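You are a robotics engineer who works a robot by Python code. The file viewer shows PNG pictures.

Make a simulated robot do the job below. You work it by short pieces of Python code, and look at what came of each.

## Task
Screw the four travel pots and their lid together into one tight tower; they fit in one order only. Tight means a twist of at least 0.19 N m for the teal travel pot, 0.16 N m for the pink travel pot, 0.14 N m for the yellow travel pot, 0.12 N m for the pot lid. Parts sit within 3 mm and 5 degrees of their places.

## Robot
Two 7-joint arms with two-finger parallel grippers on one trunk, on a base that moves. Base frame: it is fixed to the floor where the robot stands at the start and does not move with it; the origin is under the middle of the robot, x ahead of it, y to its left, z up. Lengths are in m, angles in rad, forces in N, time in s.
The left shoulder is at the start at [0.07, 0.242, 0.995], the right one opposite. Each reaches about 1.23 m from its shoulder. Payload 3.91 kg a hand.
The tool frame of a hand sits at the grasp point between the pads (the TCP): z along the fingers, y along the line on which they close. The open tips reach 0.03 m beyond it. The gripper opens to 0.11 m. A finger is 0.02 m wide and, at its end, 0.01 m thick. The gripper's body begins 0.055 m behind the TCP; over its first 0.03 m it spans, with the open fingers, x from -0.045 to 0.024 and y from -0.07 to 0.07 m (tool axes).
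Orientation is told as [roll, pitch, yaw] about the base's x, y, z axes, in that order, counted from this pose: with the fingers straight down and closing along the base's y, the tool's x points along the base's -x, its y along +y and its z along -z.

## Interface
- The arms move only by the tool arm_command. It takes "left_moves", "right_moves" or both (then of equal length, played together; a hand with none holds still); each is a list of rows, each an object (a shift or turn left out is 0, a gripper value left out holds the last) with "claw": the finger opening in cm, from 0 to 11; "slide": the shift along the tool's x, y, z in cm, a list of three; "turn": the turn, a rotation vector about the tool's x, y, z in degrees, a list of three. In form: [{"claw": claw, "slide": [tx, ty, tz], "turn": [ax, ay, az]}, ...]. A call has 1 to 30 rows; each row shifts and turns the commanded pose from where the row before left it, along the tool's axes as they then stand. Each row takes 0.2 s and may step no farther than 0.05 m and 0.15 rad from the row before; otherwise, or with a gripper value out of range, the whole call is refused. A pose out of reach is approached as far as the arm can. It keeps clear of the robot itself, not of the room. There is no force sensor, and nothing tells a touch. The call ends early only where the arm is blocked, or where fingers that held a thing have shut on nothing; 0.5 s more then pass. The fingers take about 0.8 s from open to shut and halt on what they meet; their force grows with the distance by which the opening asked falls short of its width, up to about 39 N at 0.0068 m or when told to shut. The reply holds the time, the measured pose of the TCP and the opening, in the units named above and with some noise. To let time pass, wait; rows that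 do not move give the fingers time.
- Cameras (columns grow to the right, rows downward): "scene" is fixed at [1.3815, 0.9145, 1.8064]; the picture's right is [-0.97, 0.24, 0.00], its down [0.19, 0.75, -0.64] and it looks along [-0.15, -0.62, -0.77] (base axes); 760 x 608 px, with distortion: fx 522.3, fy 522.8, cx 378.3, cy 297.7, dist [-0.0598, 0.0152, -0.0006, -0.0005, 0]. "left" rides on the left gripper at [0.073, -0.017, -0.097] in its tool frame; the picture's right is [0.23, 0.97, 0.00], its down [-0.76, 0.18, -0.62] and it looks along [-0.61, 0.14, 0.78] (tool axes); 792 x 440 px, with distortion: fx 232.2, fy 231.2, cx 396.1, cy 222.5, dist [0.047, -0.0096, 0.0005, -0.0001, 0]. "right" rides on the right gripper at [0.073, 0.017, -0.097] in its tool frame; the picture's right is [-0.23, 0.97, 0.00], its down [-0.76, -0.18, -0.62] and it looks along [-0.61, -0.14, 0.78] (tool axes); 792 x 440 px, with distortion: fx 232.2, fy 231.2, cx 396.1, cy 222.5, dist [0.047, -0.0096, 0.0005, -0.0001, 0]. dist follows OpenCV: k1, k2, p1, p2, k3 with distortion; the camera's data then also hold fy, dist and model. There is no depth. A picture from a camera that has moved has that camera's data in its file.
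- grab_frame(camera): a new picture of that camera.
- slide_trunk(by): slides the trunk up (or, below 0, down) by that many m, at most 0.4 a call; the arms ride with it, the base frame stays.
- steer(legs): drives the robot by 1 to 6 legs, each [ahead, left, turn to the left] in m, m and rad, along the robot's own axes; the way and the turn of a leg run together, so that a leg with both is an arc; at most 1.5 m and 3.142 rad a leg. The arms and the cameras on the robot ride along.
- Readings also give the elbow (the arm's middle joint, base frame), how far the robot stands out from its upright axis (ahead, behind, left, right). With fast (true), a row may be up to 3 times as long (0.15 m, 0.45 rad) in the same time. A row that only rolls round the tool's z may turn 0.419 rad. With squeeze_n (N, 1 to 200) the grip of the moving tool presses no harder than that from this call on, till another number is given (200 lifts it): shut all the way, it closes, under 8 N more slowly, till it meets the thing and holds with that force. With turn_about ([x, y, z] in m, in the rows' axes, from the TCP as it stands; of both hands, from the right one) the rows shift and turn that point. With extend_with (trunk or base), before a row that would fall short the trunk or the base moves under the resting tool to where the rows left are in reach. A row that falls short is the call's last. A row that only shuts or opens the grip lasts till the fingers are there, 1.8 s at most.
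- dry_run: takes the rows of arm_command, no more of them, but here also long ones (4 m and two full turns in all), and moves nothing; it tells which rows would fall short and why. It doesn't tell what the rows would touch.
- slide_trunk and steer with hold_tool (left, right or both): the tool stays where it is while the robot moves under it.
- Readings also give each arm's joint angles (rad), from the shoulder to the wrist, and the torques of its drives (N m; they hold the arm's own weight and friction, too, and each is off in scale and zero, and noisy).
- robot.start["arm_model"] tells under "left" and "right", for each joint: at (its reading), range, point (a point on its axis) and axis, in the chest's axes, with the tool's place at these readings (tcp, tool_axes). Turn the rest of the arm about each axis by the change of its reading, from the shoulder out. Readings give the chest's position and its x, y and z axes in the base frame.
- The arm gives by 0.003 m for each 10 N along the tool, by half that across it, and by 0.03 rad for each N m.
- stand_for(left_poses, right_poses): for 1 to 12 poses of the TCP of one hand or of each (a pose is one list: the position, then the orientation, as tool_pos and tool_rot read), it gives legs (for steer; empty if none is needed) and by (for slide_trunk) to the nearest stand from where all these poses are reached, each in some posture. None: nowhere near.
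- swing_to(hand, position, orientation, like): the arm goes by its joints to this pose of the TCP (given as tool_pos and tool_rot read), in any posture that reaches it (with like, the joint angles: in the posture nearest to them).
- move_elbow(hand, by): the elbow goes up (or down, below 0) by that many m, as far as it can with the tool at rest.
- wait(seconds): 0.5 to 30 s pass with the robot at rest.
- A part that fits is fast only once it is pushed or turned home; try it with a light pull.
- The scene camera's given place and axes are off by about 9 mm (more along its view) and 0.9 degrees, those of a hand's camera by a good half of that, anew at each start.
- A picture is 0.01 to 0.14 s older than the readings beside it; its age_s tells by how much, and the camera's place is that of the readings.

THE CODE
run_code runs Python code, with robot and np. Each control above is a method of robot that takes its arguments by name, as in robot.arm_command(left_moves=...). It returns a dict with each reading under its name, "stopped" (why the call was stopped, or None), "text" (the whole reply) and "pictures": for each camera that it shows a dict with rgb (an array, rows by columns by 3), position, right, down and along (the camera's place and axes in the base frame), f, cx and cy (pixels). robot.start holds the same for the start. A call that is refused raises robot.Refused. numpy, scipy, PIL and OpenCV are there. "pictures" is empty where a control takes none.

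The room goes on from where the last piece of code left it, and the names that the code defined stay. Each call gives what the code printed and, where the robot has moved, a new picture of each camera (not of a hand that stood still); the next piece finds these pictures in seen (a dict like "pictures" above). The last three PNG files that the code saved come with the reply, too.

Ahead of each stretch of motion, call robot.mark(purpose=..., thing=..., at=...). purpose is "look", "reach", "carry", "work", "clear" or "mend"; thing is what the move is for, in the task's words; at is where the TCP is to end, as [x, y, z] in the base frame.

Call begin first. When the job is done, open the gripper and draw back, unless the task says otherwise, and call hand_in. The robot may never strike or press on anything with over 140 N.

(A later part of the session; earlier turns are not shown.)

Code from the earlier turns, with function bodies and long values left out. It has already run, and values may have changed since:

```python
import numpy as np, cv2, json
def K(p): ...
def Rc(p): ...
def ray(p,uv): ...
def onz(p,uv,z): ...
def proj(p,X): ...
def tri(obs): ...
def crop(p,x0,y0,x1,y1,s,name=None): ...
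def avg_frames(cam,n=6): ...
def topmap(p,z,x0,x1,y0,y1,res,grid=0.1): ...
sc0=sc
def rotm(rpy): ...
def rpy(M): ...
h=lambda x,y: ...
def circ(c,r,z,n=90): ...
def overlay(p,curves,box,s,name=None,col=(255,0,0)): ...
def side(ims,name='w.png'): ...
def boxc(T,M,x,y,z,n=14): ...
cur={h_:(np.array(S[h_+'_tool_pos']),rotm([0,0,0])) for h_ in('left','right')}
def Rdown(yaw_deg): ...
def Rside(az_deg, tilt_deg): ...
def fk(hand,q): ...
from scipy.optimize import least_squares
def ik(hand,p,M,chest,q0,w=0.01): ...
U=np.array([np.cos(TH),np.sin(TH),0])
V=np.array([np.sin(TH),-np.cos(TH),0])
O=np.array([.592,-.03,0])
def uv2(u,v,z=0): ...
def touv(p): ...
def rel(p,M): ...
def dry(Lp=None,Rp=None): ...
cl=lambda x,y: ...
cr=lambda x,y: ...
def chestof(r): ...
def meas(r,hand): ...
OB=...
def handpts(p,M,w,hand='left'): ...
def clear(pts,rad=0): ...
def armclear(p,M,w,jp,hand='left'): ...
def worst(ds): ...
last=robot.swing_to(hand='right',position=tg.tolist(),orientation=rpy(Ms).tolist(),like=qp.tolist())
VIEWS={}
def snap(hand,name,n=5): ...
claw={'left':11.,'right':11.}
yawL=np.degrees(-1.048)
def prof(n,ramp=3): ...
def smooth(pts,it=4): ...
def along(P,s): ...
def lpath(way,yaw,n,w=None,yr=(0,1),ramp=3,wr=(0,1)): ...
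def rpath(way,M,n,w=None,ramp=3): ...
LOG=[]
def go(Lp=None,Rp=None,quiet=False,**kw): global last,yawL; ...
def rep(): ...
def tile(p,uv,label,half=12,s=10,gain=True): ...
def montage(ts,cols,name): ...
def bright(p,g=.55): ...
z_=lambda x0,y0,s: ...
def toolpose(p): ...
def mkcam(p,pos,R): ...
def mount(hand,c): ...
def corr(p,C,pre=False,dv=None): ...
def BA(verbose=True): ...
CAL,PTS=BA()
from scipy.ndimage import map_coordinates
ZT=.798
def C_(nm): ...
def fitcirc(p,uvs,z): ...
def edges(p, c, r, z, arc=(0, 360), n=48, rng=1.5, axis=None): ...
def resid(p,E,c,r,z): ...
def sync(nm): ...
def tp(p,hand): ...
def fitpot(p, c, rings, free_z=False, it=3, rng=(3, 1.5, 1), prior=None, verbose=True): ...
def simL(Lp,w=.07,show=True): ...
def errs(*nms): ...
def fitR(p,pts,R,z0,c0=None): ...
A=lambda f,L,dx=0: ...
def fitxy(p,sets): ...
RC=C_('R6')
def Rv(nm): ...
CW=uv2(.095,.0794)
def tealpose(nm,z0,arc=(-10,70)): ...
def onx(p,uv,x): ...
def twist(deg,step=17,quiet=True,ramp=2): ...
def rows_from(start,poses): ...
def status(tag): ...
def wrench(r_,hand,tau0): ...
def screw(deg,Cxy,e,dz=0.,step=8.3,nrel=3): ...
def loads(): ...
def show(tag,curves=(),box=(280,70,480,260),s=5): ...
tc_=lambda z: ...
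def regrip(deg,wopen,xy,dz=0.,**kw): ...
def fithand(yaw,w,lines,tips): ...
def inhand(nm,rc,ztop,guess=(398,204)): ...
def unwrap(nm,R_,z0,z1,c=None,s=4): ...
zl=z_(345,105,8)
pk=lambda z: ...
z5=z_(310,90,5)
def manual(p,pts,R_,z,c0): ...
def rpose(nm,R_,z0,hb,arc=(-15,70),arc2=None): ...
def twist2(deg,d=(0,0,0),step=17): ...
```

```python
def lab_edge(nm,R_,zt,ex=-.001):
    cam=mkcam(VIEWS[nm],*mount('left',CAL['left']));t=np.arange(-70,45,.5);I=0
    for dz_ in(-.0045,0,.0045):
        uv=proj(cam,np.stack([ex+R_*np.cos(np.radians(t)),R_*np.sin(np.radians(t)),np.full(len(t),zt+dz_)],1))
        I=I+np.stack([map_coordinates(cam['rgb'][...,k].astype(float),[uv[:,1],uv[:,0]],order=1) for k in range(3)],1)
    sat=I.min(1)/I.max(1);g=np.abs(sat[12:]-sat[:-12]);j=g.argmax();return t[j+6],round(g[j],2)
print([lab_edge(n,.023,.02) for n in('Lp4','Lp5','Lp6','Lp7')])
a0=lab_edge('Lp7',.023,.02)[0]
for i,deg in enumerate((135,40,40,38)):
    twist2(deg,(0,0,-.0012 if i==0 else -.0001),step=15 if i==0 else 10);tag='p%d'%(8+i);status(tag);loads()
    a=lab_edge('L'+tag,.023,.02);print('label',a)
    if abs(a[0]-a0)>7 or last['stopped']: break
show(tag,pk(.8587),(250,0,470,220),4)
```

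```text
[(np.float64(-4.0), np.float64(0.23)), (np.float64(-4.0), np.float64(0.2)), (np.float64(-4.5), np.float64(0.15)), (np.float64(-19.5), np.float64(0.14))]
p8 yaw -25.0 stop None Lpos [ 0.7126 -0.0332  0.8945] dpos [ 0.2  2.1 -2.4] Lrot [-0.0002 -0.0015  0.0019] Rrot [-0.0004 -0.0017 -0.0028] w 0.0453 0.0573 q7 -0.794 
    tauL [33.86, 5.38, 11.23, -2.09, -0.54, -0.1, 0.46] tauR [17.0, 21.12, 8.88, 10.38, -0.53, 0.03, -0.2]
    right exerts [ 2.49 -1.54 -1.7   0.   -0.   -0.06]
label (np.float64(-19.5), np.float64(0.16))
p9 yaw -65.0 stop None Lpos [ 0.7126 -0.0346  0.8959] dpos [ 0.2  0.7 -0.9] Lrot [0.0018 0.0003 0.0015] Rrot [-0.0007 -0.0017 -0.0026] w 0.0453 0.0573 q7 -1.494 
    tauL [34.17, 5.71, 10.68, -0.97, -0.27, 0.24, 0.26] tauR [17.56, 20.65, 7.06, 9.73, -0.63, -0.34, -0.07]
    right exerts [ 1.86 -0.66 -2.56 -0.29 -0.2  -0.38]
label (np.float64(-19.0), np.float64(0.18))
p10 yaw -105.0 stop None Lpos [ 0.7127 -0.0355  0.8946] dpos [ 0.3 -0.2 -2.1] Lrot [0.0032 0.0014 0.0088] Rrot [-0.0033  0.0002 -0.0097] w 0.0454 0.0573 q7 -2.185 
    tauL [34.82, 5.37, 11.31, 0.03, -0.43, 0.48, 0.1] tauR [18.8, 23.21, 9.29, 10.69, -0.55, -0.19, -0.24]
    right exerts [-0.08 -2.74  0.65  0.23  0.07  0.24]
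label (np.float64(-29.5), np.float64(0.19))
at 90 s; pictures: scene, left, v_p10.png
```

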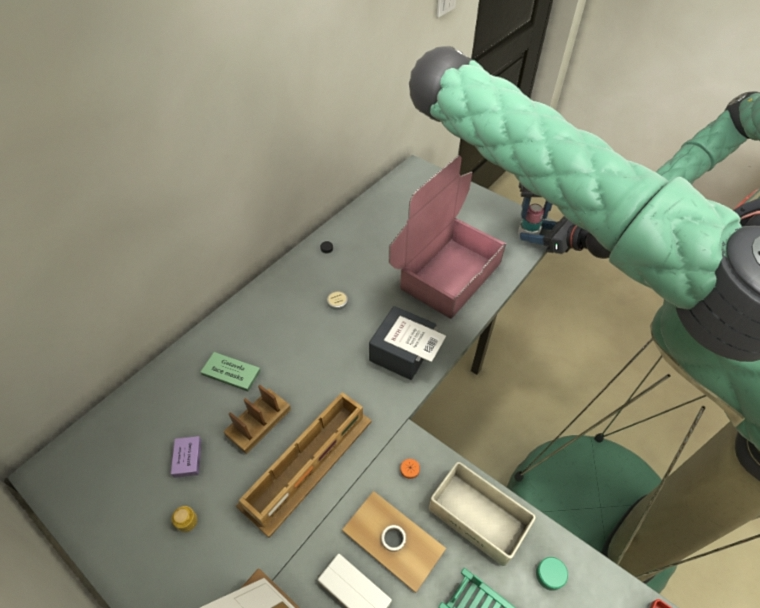

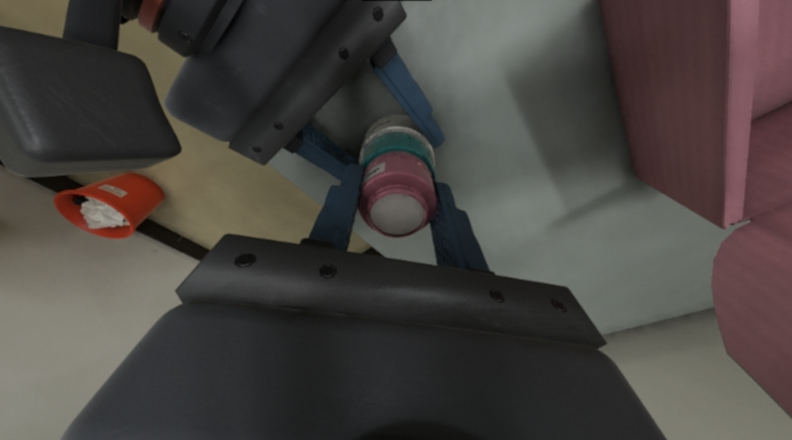

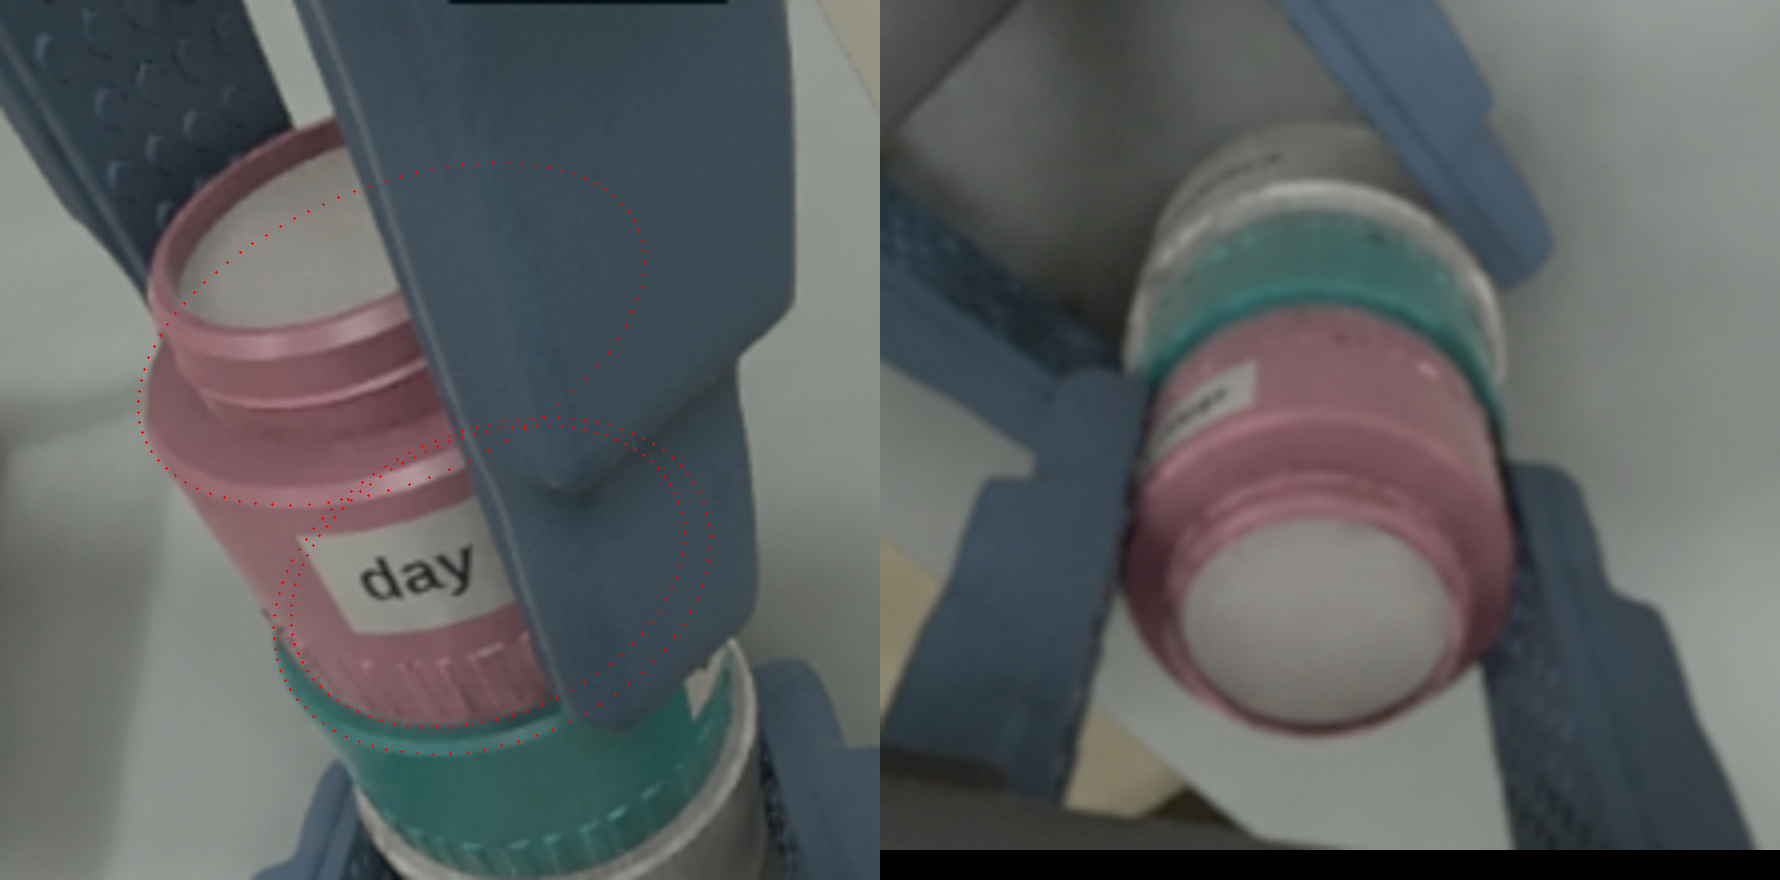

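```python
p=cur['left'][0]
go([(p,Rdown(yawL-a),0.) for a in(2,6,11,15)],quiet=True,squeeze_n=17);status('p11');loads();print(lab_edge('Lp11',.023,.02))
montage([unwrap(n,.023,.8587,.889) for n in('Rp10','Rp11')]+[unwrap(n,.0257,.829,.861) for n in('Rp0','Rp11')],2,'w.png')
crop(bright(VIEWS['L2'],.7),560,200,792,440,4,'l.png');crop(sc0,170,540,400,608,6,'s.png')
```

```text
p11 yaw -120.0 stop None Lpos [ 0.7137 -0.0344  0.8946] dpos [ 1.3  0.9 -2.1] Lrot [0.0014 0.001  0.0169] Rrot [-0.0003 -0.0007 -0.0168] w 0.0458 0.0573 q7 -2.44 
    tauL [34.27, 4.89, 11.51, -1.0, -0.76, -0.14, -0.02] tauR [17.59, 20.74, 7.79, 10.21, -0.79, 0.35, -0.45]
    right exerts [ 2.2  -1.49 -2.16 -0.16 -0.01  0.4 ]
(np.float64(-44.5), np.float64(0.15))
at 91 s; pictures: scene, left, w.png, l.png, s.png
```

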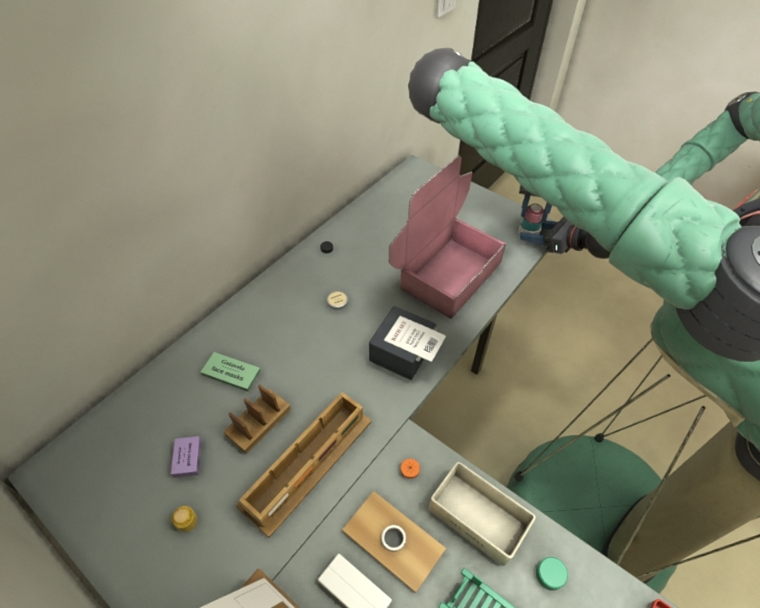

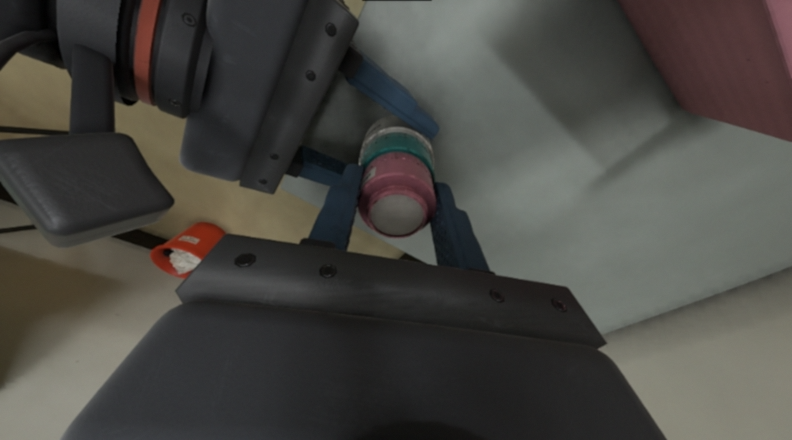

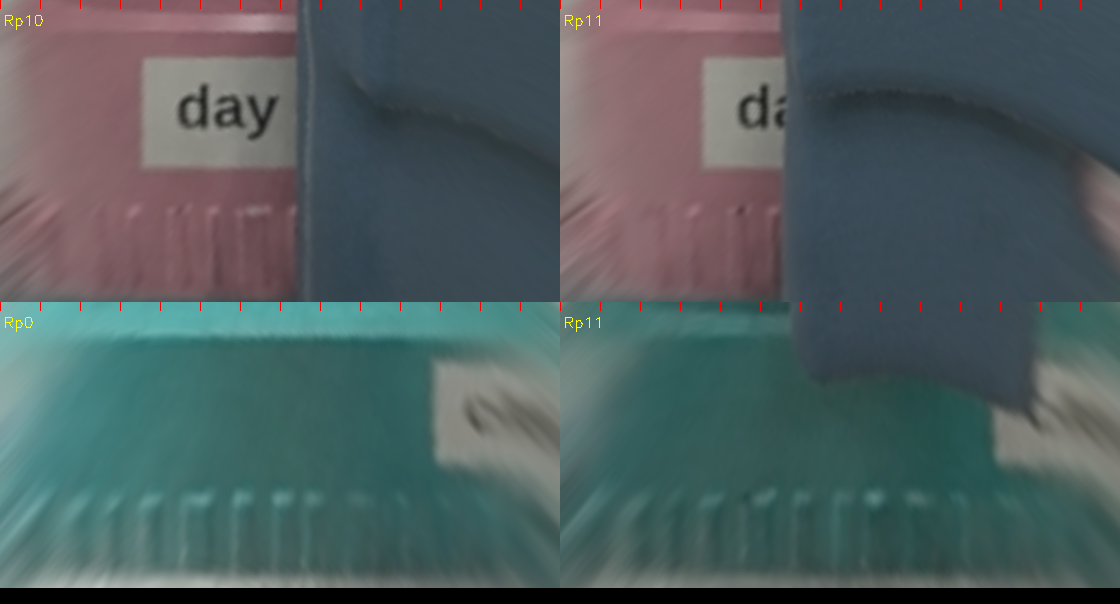

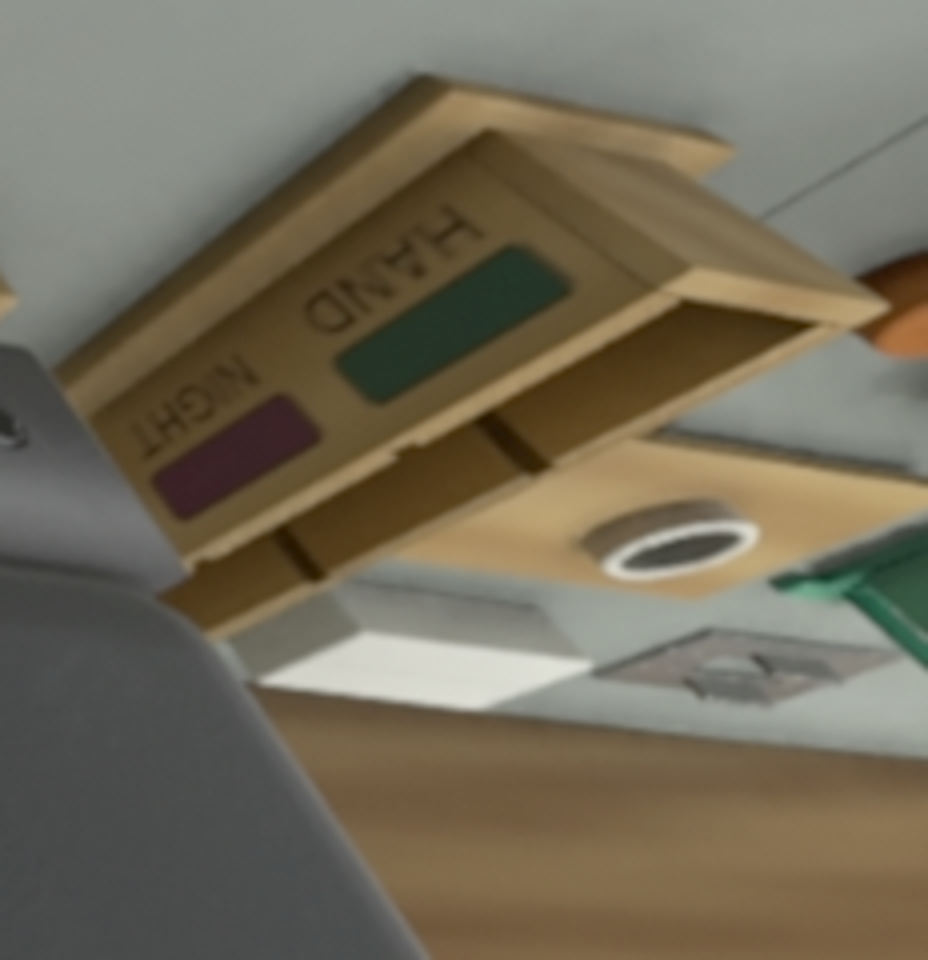

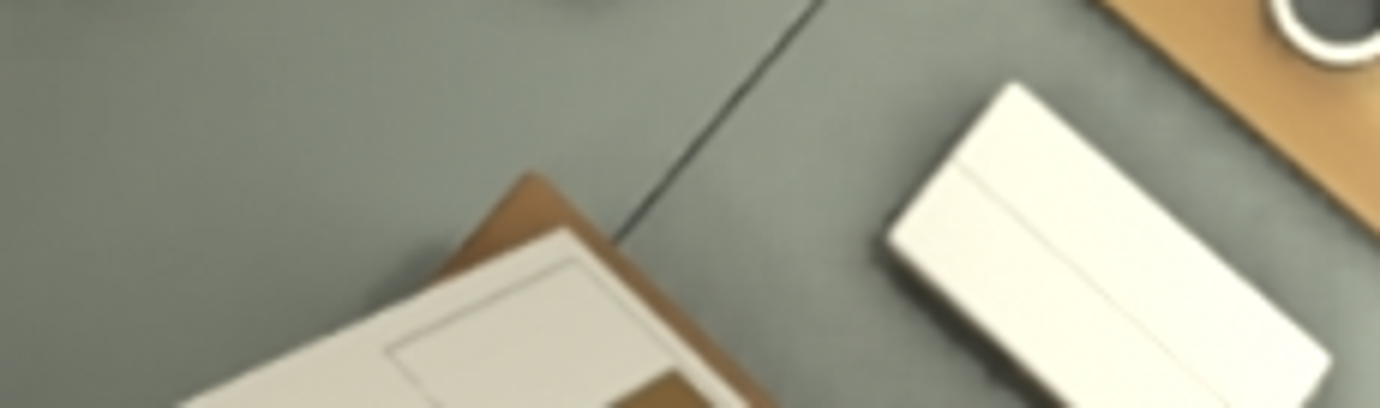

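```python
p=C_('L2');print(touv(onz(p,(632.5,373),ZT)),touv(onz(p,(791,389.5),ZT)))
def onplane(p,uv,ax,val):
    o,d=ray(p,uv);n=U if ax==0 else V;return touv(o+d*(val-(o-O)@n)/(d@n))
s0=C_('sc0');ul=touv(onz(p,(632.5,373),ZT))[0]
c1=onplane(s0,(258.3,568.2),0,ul);print('ledge top corner',c1)
c2=touv(onz(s0,(264.2,577.5),c1[2]));print('card corner',c2,'edge',onplane(s0,(199.2,607.5),1,c2[1]))
l0=C_('L0');print('card2 bottom',touv(onz(l0,h(1285,762),c1[2])),touv(onz(l0,h(1584,728),c1[2])))
print('tray top',touv(tri([(s0,h(686,787)),(p,(560+697/4,200+267/4))])[0]),'rack top',touv(tri([(s0,h(519,770)),(C_('L1'),cl(1090,283))])[0]))
print(touv(last['left_elbow']))
side([crop(bright(VIEWS['Lp7'],.6),0,300,150,440,6),crop(bright(VIEWS['Lp5'],.6),642,300,792,440,6)])
```

```text
[ 1.1739 -0.1722  0.798 ] [ 1.1668 -0.6095  0.798 ]
ledge top corner [ 1.1739 -0.09    1.2147]
card corner [ 1.1762 -0.1012  1.2147] edge [ 1.2303 -0.1012  1.3059]
card2 bottom [-0.0105 -0.1049  1.2147] [-0.0127 -0.0427  1.2147]
tray top [0.8224 0.1258 0.8555] rack top [0.9236 0.263  0.8769]
[0.4992 0.1493 1.3799]
at 91 s; pictures: w.png
```

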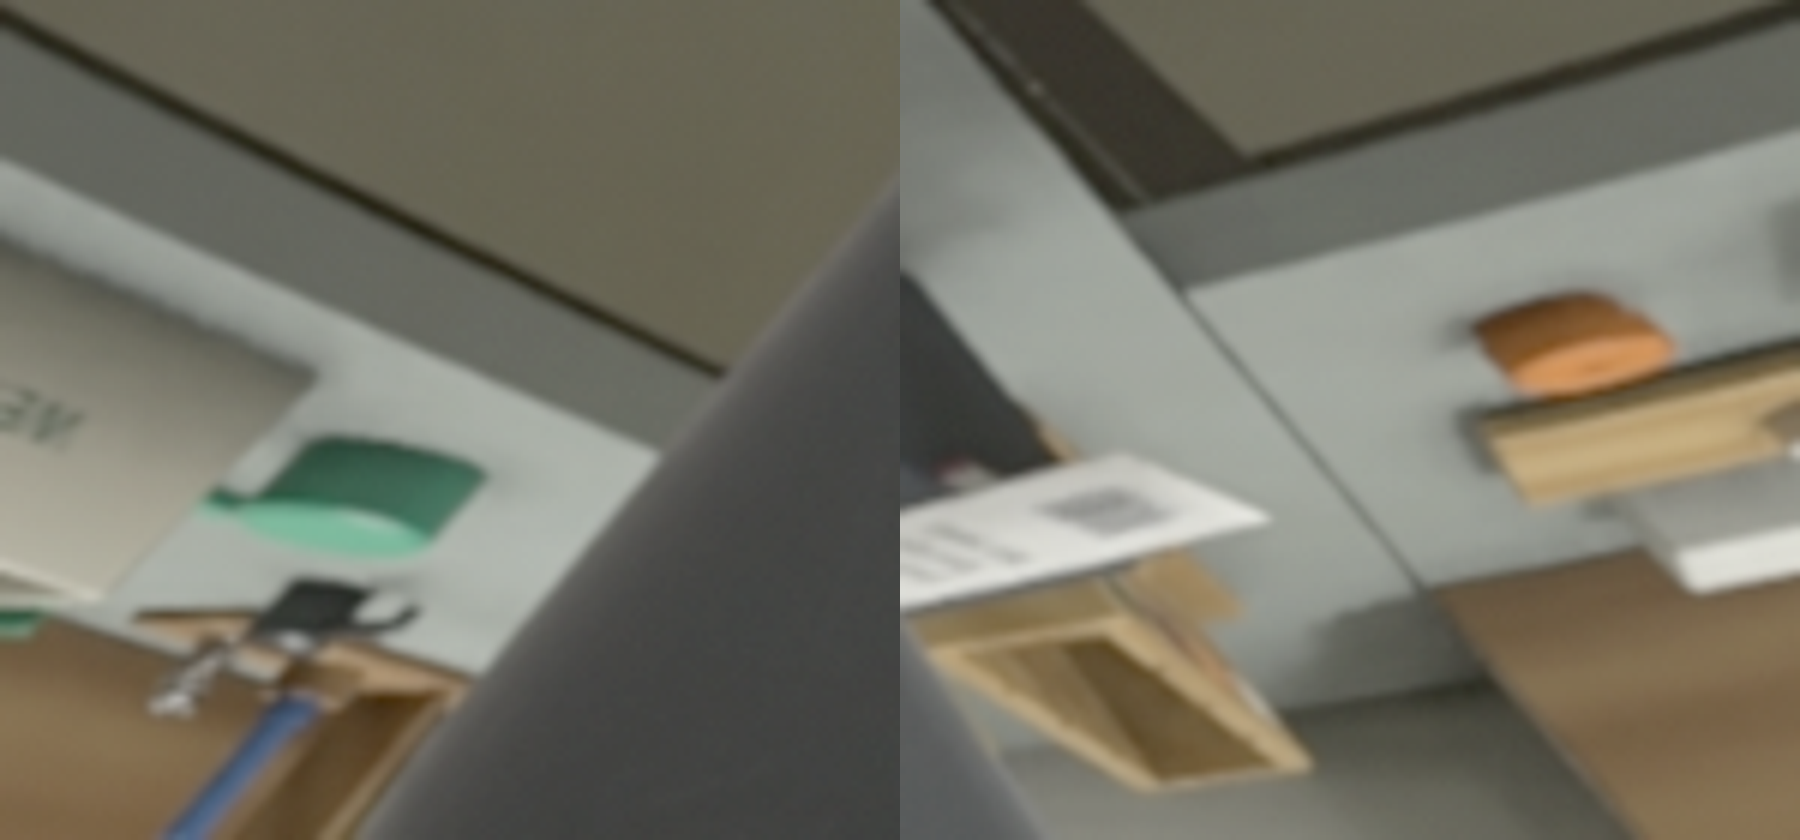

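```python
p=C_('Lp5');print(touv(onz(p,(642+533/6,300+592/6),ZT)))
c1=onplane(s0,(258.3,568.2),1,-.008);print('ledge top corner',c1)
print('card2 bottom',onplane(l0,h(1285,762),0,1.18),onplane(l0,h(1584,728),0,1.18),'upper',onplane(l0,h(1400,878),0,1.24))
for z in(c1[2],onplane(l0,h(1285,762),0,1.18)[2]):
    c2=touv(onz(s0,(264.2,577.5),z));print('card corner',c2,'edge',onplane(s0,(199.2,607.5),1,c2[1]))
YEL=np.r_[PTS['yellow'][:2],ZT]
# elbow circle at yellow
ch=chestof(last);_,_,pts=fk('left',np.array(last['left_joint angles']));pts=pts@ch[1].T+ch[0];sh=pts[1];l1=np.linalg.norm(pts[3]-pts[1]);l2=np.linalg.norm(pts[5]-pts[3])
wr=YEL+[0,0,.036+.19];d=np.linalg.norm(wr-sh);n=(wr-sh)/d;a=(l1*l1-l2*l2+d*d)/(2*d);rr=np.sqrt(l1*l1-a*a);e1=np.cross([0,0,1],n);e1/=np.linalg.norm(e1);e2=np.cross(n,e1)
for t in range(-10,91,10): print(t,touv(sh+a*n+rr*(e1*np.cos(np.radians(t))+e2*np.sin(np.radians(t)))))
def swivel(r_):
    ch=chestof(r_);_,_,pts=fk('left',np.array(r_['left_joint angles']));pts=pts@ch[1].T+ch[0];n=pts[5]-pts[1];n/=np.linalg.norm(n);e1=np.cross([0,0,1],n);e1/=np.linalg.norm(e1);e2=np.cross(n,e1);e=pts[3]-pts[1];return round(float(np.degrees(np.arctan2(e@e2,e@e1))))
print([(r_['time_s'],swivel(r_)) for r_ in LOG])
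```

```text
[ 1.202  -0.0012  0.798 ]
ledge top corner [ 1.1644 -0.008   0.9384]
card2 bottom [ 1.18   -0.468   0.9167] [ 1.18   -0.7751  0.9195] upper [ 1.24   -0.5174  1.0309]
card corner [ 1.1678 -0.0245  0.9384] edge [ 1.2473 -0.0245  1.0726]
card corner [ 1.1671 -0.0184  0.9167] edge [ 1.2486 -0.0184  1.0542]
-10 [ 1.0977 -0.2835  1.1304]
0 [ 1.1135 -0.2739  1.1759]
10 [ 1.1233 -0.2582  1.2214]
20 [ 1.1268 -0.237   1.2656]
30 [ 1.1239 -0.2107  1.307 ]
40 [ 1.1146 -0.1803  1.3444]
50 [ 1.0993 -0.1466  1.3767]
60 [ 1.0784 -0.1107  1.4029]
70 [ 1.0526 -0.0736  1.4222]
80 [ 1.0226 -0.0365  1.434 ]
90 [ 0.9894 -0.0006  1.438 ]
[(20.8, 7), (23.3, 9), (24.6, 9), (26.4, 9), (33.4, -19), (34.8, -19), (35.8, -19), (39.0, 8), (42.6, 17), (47.2, -5), (49.9, 4), (52.8, 11), (54.6, 14), (56.5, 18), (57.3, 18), (63.6, 26), (65.3, 27), (66.9, 27), (73.4, 48), (74.7, 44), (78.0, 31), (80.0, 30), (84.9, 35), (87.2, 31), (88.5, 31), (89.9, 30), (91.0, 30)]
at 91 s; pictures: none, as the robot has not moved
```

```python
del OB['card']
OB['ledge']=((1.16,1.37),(-.9,0),(.79,.945))
for i in range(6): OB['card%d'%i]=((1.165+.033*i,1.37),(-.9,-.015),(.79,.945+.055*(i+1)))
p0=cur['left'][0];claw['left']=5.7
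Lp=lpath([p0+[0,0,.10],uv2(.2,.06,1.015),uv2(.6,.06,1.03),uv2(1.17,.2,1.01),YEL+[0,0,.095]],38,30,6.4,yr=(.04,.97),ramp=2.5);simL(Lp)
t_=dry(Lp);print(t_)
mx=max(np.linalg.norm(a['slide']) for a in rows_from(cur['left'],Lp))
if t_.startswith('every') and mx<5:
    robot.mark(purpose='clear',thing='pink travel pot',at=cur['left'][0].tolist())
    go([cur['left']+(5.7,)],quiet=True)
    robot.mark(purpose='reach',thing='yellow travel pot',at=Lp[-1][0].tolist())
    go(Lp);status('y0')
    side([overlay(bright(Rv('Ry0'),.7),pk(.8587),(250,0,470,260),4),crop(bright(VIEWS['Ly0'],.7),345,105,455,215,8)])
```

```text
end q [ 1.9696  1.4736 -2.5656  1.3564 -1.3804  0.9994 -1.6238] elbow [ 1.1294 -0.2242  1.347 ] {'lid': 0.096, 'flaps': 0.103, 'box': 0.109, 'printer': 0.091, 'rack': 0.084, 'tray': 0.041, 'card1': 0.078, 'card2': 0.049, 'card3': 0.046, 'card4': 0.072, 'card5': 0.105} max step 4.56 6.12
every row is in reach
t 98.8 stopped None {"left joints allow a turn about the tool's z of": [1.396, -4.538]}
  left [1.6523 0.5462 0.8907] err mm [-0.6  2.6 -2.3] rot err [ 0.0011 -0.003  -0.0012] w 0.0635
    q [1.667, 1.527, -2.187, 1.393, -1.47, 1.052, -1.592] tau [14.25, -1.0, 12.27, -2.14, -0.43, -0.13, 0.42] elbow uv [ 1.1414 -0.2486  1.326 ]
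  right [ 0.7033 -0.0176  0.8215] err mm [ 0.9 -0.3 -1.2] rot err [ 0.0004  0.0008 -0.0035] w 0.0573
    q [0.827, 0.998, -1.81, 2.173, -0.628, -1.175, -1.274] tau [17.25, 21.76, 8.93, 11.42, -1.12, -0.1, -0.35] elbow uv [-0.3299 -0.2737  1.1172]
y0 yaw 38.0 stop None Lpos [1.6521 0.5463 0.8926] dpos [-0.8  2.7 -0.4] Lrot [ 0.0012 -0.0009  0.0011] Rrot [-0.0004  0.0014 -0.0029] w 0.0635 0.0573 q7 -1.592 
    tauL [14.25, -1.0, 12.27, -2.14, -0.43, -0.13, 0.42] tauR [17.25, 21.76, 8.93, 11.42, -1.12, -0.1, -0.35]
at 99 s; pictures: scene, left, w.png
```

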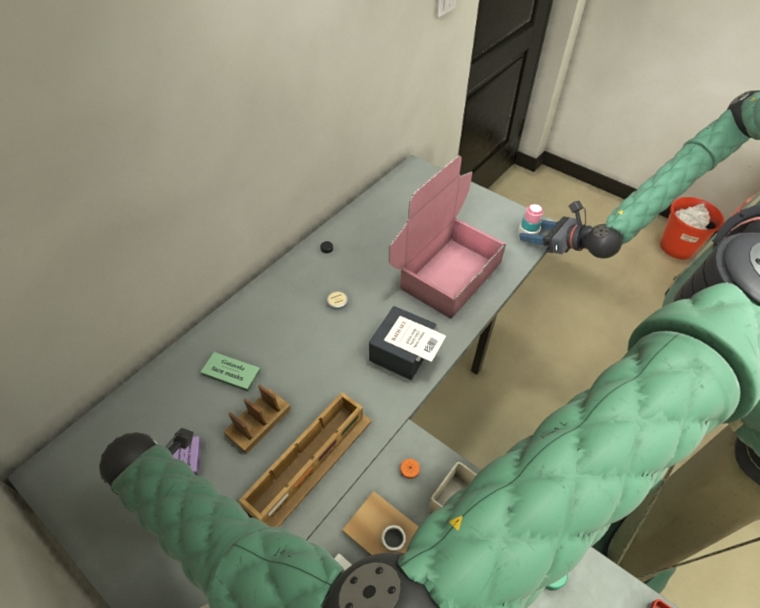

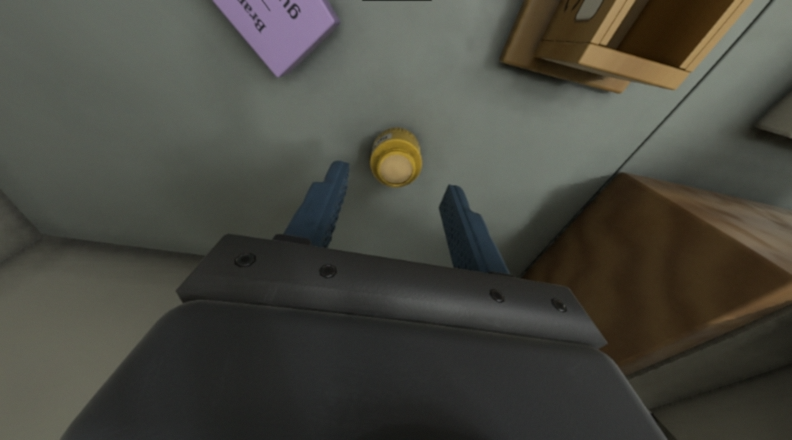

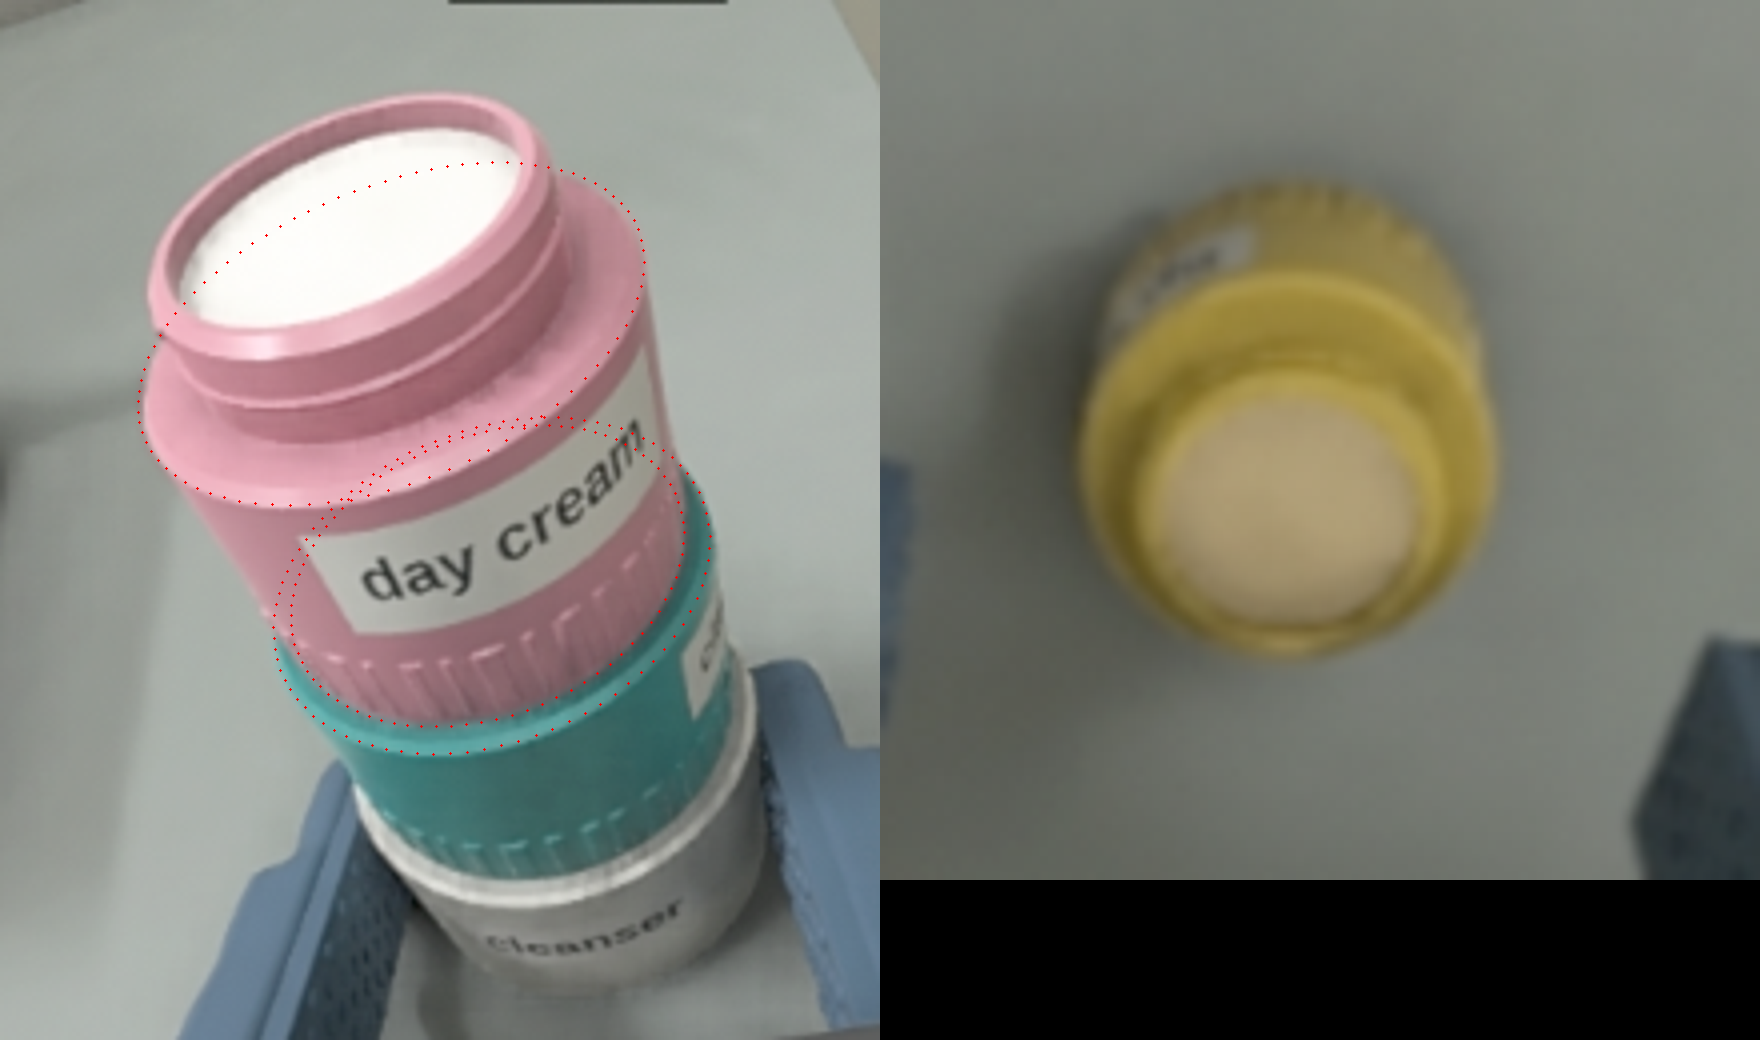

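```python
p=C_('Ly0')
base=A(zl,[(1125,270),(1195,208),(1295,180),(1390,203),(1460,275)],880)
shd=A(zl,[(1080,460),(1125,345),(1200,288),(1292,268),(1390,292),(1470,370),(1499,470),(1465,570),(1115,565)],880)
crm=A(zl,[(1163,515),(1200,430),(1292,394),(1385,430),(1421,512),(1385,590),(1290,624),(1198,592)],880)
s=least_squares(lambda x:np.r_[resid(p,base,x[:2],x[2]-.0003,ZT+.0005),resid(p,shd,x[:2],x[2],x[3]),resid(p,crm,x[:2],x[4],x[5]),(x[5]-.8335)/.001],np.r_[YEL[:2],.02,.827,.012,.834],x_scale=.001)
print(s.x,np.round(s.fun,1));xy=s.x
T,M=toolpose(VIEWS['Ly0']);YEL=np.r_[xy[:2],ZT];print('in hand',M.T@(YEL-T))
tgt=YEL+[0,0,.0375]+Rdown(38)[:,0]*.0015-(T-cur['left'][0]);print(tgt-cur['left'][0])
Lp=lpath([tgt+[0,0,.03],tgt],38,6,5.4,ramp=2);simL(Lp)
robot.mark(purpose='reach',thing='yellow travel pot',at=tgt.tolist())
go(Lp,quiet=True);status('y1')
yc_=[circ(xy,xy[2],ZT),circ(xy,xy[2],xy[3]),circ(xy,xy[4],xy[5])]
T,M=toolpose(VIEWS['Ly1']);print(inhand('Ly1',xy[4],xy[5]-T[2],(397,212)))
side([overlay(bright(C_('Ly1')),yc_,(310,120,490,280),6)])
```

```text
[1.6535 0.5472 0.0203 0.8255 0.012  0.8335] [-0.5  0.4  0.3 -0.3 -0.6 -0.3 -0.   0.   0.   0.1  0.5  0.1  0.1  0.3 -0.1  0.2  0.2 -0.1 -0.3 -0.1  0.4 -0.2  0. ]
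in hand [-0.0015 -0.0002  0.0946]
[ 0.0002 -0.     -0.0571]
end q [ 1.5806  1.4366 -2.2524  1.3104 -1.3725  0.9279 -1.6221] elbow [ 1.1316 -0.2044  1.3193] {'rack': 0.052, 'tray': 0.041, 'card0': 0.085, 'card1': 0.044, 'card2': 0.024, 'card3': 0.037, 'card4': 0.066, 'card5': 0.099} max step 1.36 0.0
y1 yaw 38.0 stop None Lpos [1.6533 0.5444 0.8352] dpos [ 0.2  0.8 -0.7] Lrot [ 0.0022  0.0043 -0.0004] Rrot [-0.0005  0.0015 -0.0033] w 0.0536 0.0573 q7 -1.625 
    tauL [15.69, 7.9, 11.04, -3.12, -0.44, -0.04, 0.3] tauR [17.29, 21.33, 8.9, 10.41, -1.24, -0.26, -0.27]
[ 0.647  -1.2273]
at 101 s; pictures: scene, left, w.png
```

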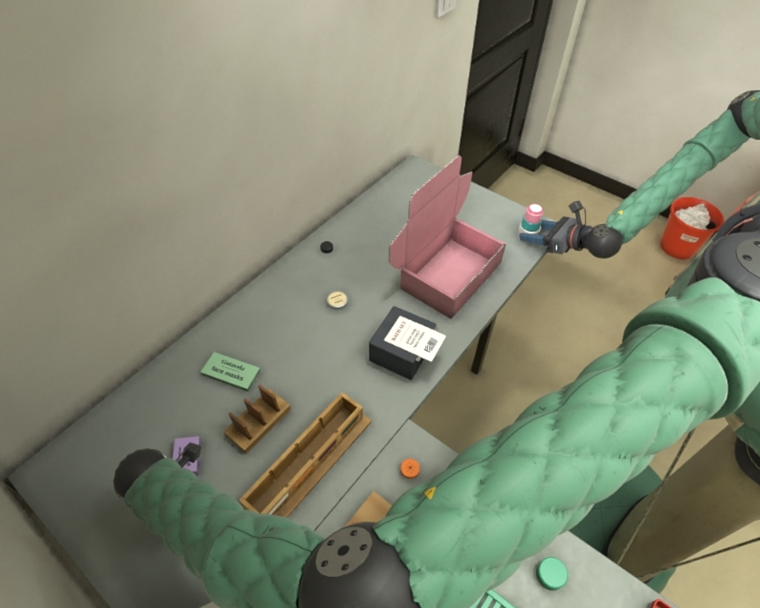

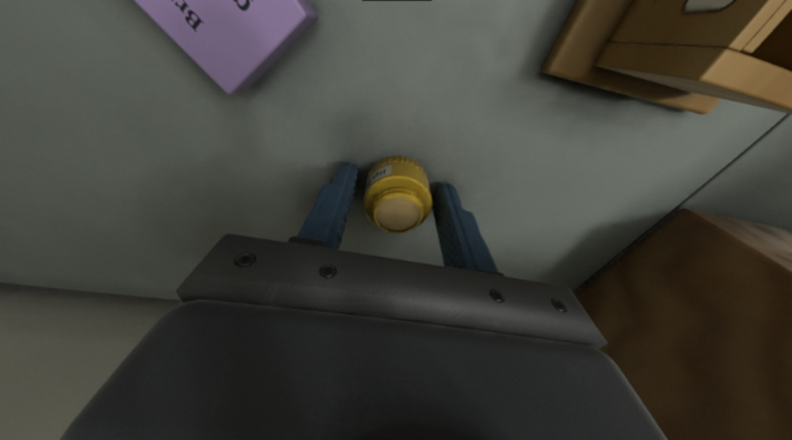

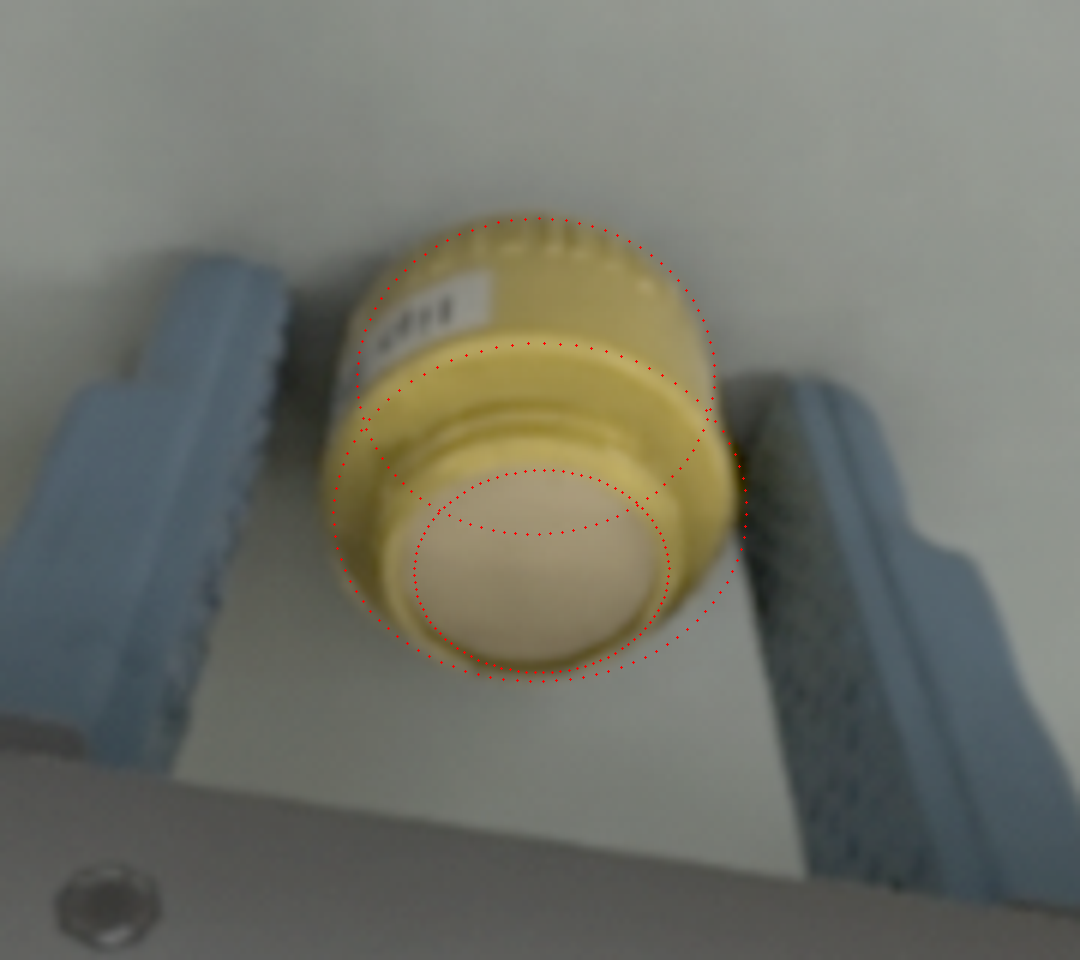

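```python
def top_world(nm,z):
    q=C_(nm);return q['position']+Rc(q)@Rc(RC).T@(CW+[0,0,z]-RC['position'])
print([top_world(n,.89) for n in('Rp3','Rp4','Ry0','Ry1')])
go([cur['left']+(0.,)],quiet=True,squeeze_n=15);status('y2')
assert .037<last['left_grip_width']<.042
tgt=np.array([.7120,-.0357,.9447]);tgt[:2]+=.6*(top_world('Ry1',.89)-top_world('Rp3',.89))[:2]
Lp=lpath([YEL+[0,0,.19],uv2(1.0,.16,1.02),uv2(.6,.06,1.04),uv2(.13,.07,1.04),tgt+[0,0,.04],tgt],191,30,yr=(.08,.97),ramp=2.5);simL(Lp,.04)
t_=dry(Lp);print(t_);assert t_.startswith('every')
robot.mark(purpose='carry',thing='yellow travel pot',at=tgt.tolist())
go(Lp,quiet=True);status('y3');print(touv(last['left_elbow']))
yk=lambda z:[circ(CW,.023,.8862),circ(CW,.020,z),circ(CW,.020,z+.0275)]
show('y3',yk(.9055),(230,0,470,220),4)
```

```text
[array([ 0.7148, -0.0347,  0.89  ]), array([ 0.7147, -0.0349,  0.8899]), array([ 0.7166, -0.0356,  0.889 ]), array([ 0.7166, -0.0355,  0.889 ])]
y2 yaw 38.0 stop None Lpos [1.6529 0.5442 0.8354] dpos [-0.2  0.6 -0.4] Lrot [ 0.0021  0.0038 -0.0004] Rrot [-0.0004  0.0017 -0.0031] w 0.0397 0.0573 q7 -1.623 
    tauL [15.44, 7.74, 10.94, -2.96, -0.44, -0.35, 0.4] tauR [19.71, 21.79, 9.45, 11.34, -1.05, -0.34, -0.13]
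end q [ 1.4625  0.1038 -1.8615  1.7422 -1.7309  1.2976  2.916 ] elbow [0.5657 0.1584 1.2751] {'lid': 0.076, 'flaps': 0.104, 'printer': 0.1, 'rack': 0.061, 'tray': 0.047, 'card0': 0.088, 'card1': 0.045, 'card2': 0.023, 'card3': 0.036, 'card4': 0.063, 'card5': 0.095} max step 4.68 6.19
every row is in reach
y3 yaw 191.0 stop None Lpos [ 0.7143 -0.0344  0.9415] dpos [ 1.3  1.8 -3.2] Lrot [ 0.0023 -0.0009  0.0018] Rrot [-0.0013 -0.001  -0.0016] w 0.0397 0.0573 q7 2.925 
    tauL [33.86, 1.5, 13.83, 2.5, -0.39, -0.22, 0.31] tauR [16.71, 21.3, 8.81, 10.42, -0.67, -0.13, -0.24]
[0.5801 0.157  1.2456]
at 110 s; pictures: scene, left, v_y3.png
```

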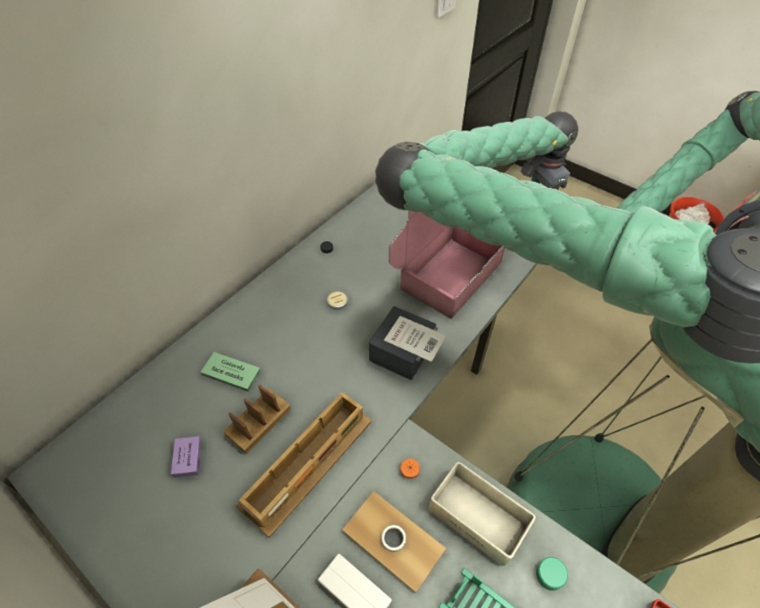

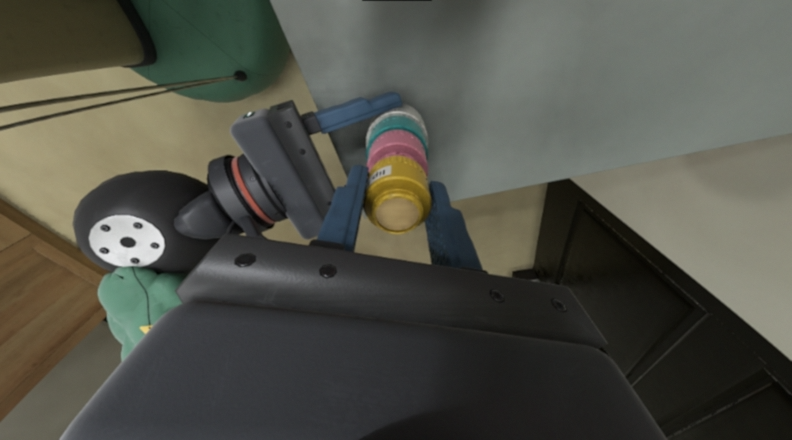

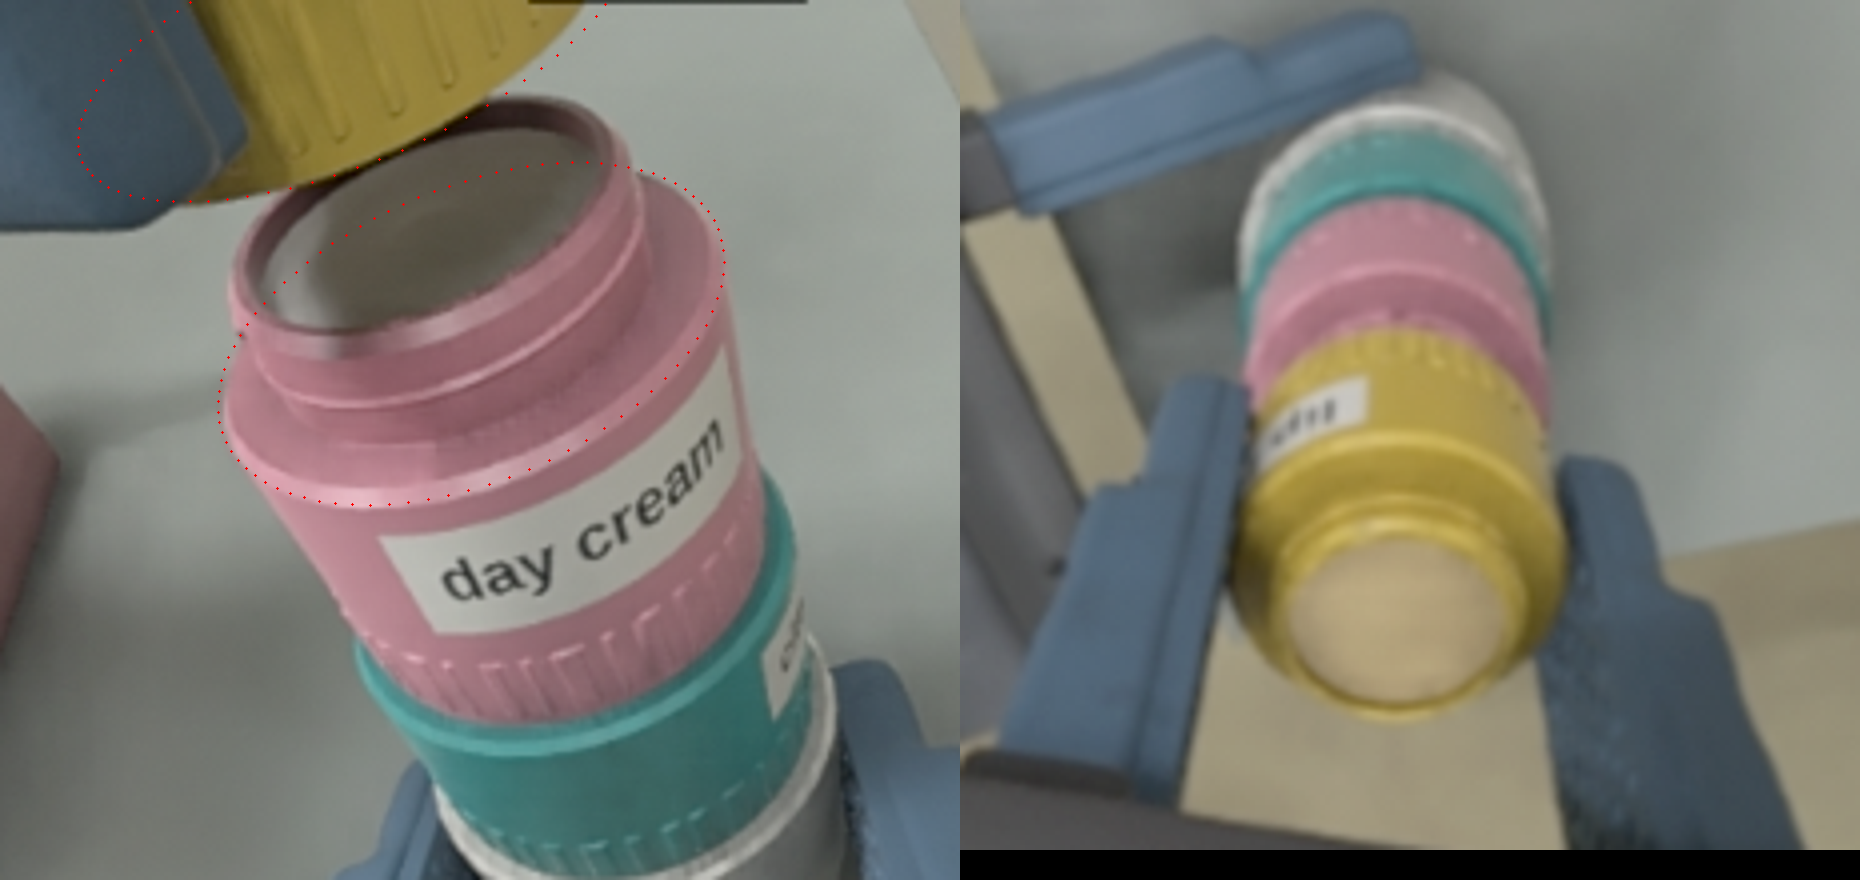

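```python
zr=z_(230,0,4);pr=Rv('Ry3')
yb=A(zr,[(185,205),(235,203),(290,190),(360,167),(440,124),(500,85),(550,43),(585,5)])
for z in(.9035,.9045,.9055):
    a,e_=manual(pr,yb,.020,z,CW);print('R yellow',z,(touv(a)-touv(CW))[:2]*1e3,e_)
x=fitpot(pr,CW,[(.023,.8862,(-100,100))],free_z=True,rng=(2,1.5,1));print('R pink',(touv([x[0],x[1],0])-touv(CW))[:2]*1e3,x[2])
pl=C_('Ly3');T,M=toolpose(VIEWS['Ly3'])
a,e1=manual(pl,A(z5,[(1236,250),(1262,165),(1320,116),(1393,99),(1470,118),(1530,175),(1553,255)],960),.029,.829,T)
b_,e2=manual(pl,A(z5,[(1250,375),(1285,315),(1335,278),(1396,267),(1460,281),(1515,325),(1548,400)],960),.023,.8862,T)
c,e3=manual(pl,A(z5,[(1226,570),(1260,485),(1325,440),(1400,427),(1475,445),(1540,495),(1570,570)],960),.020,T[2]-.0099,T)
d,e4=manual(pl,A(z5,[(1285,372),(1335,338),(1398,325),(1460,339),(1512,375)],960),.0203,T[2]-.0374,T)
f,e5=manual(pl,A(z5,[(1290,618),(1322,560),(1397,536),(1472,560),(1503,618),(1470,678),(1397,701),(1322,678)],960),.012,T[2]-.002,T)
print('white',touv(a),e1,'pink',touv(b_),e2,'yel sh',touv(c),e3,'yel base',touv(d),e4,'cream',touv(f),'TCP',touv(T))
```

```text
R yellow 0.9035 [2.6983 5.3002] 0.91
R yellow 0.9045 [2.2098 2.6642] 0.54
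R yellow 0.9055 [1.7143 0.0169] 0.79
fit [ 0.7161 -0.0348 -0.0007] n [44] med 0.08 bias [-0.01]
R pink [0.0794 0.4721] -0.0007153650763562422
white [0.0927 0.0778 0.    ] 0.54 pink [0.0904 0.0775 0.    ] 0.72 yel sh [0.0929 0.0782 0.    ] 0.58 yel base [0.0924 0.0781 0.    ] 0.24 cream [0.0925 0.078  0.    ] TCP [0.094  0.0785 0.9415]
at 110 s; pictures: none, as the robot has not moved
```

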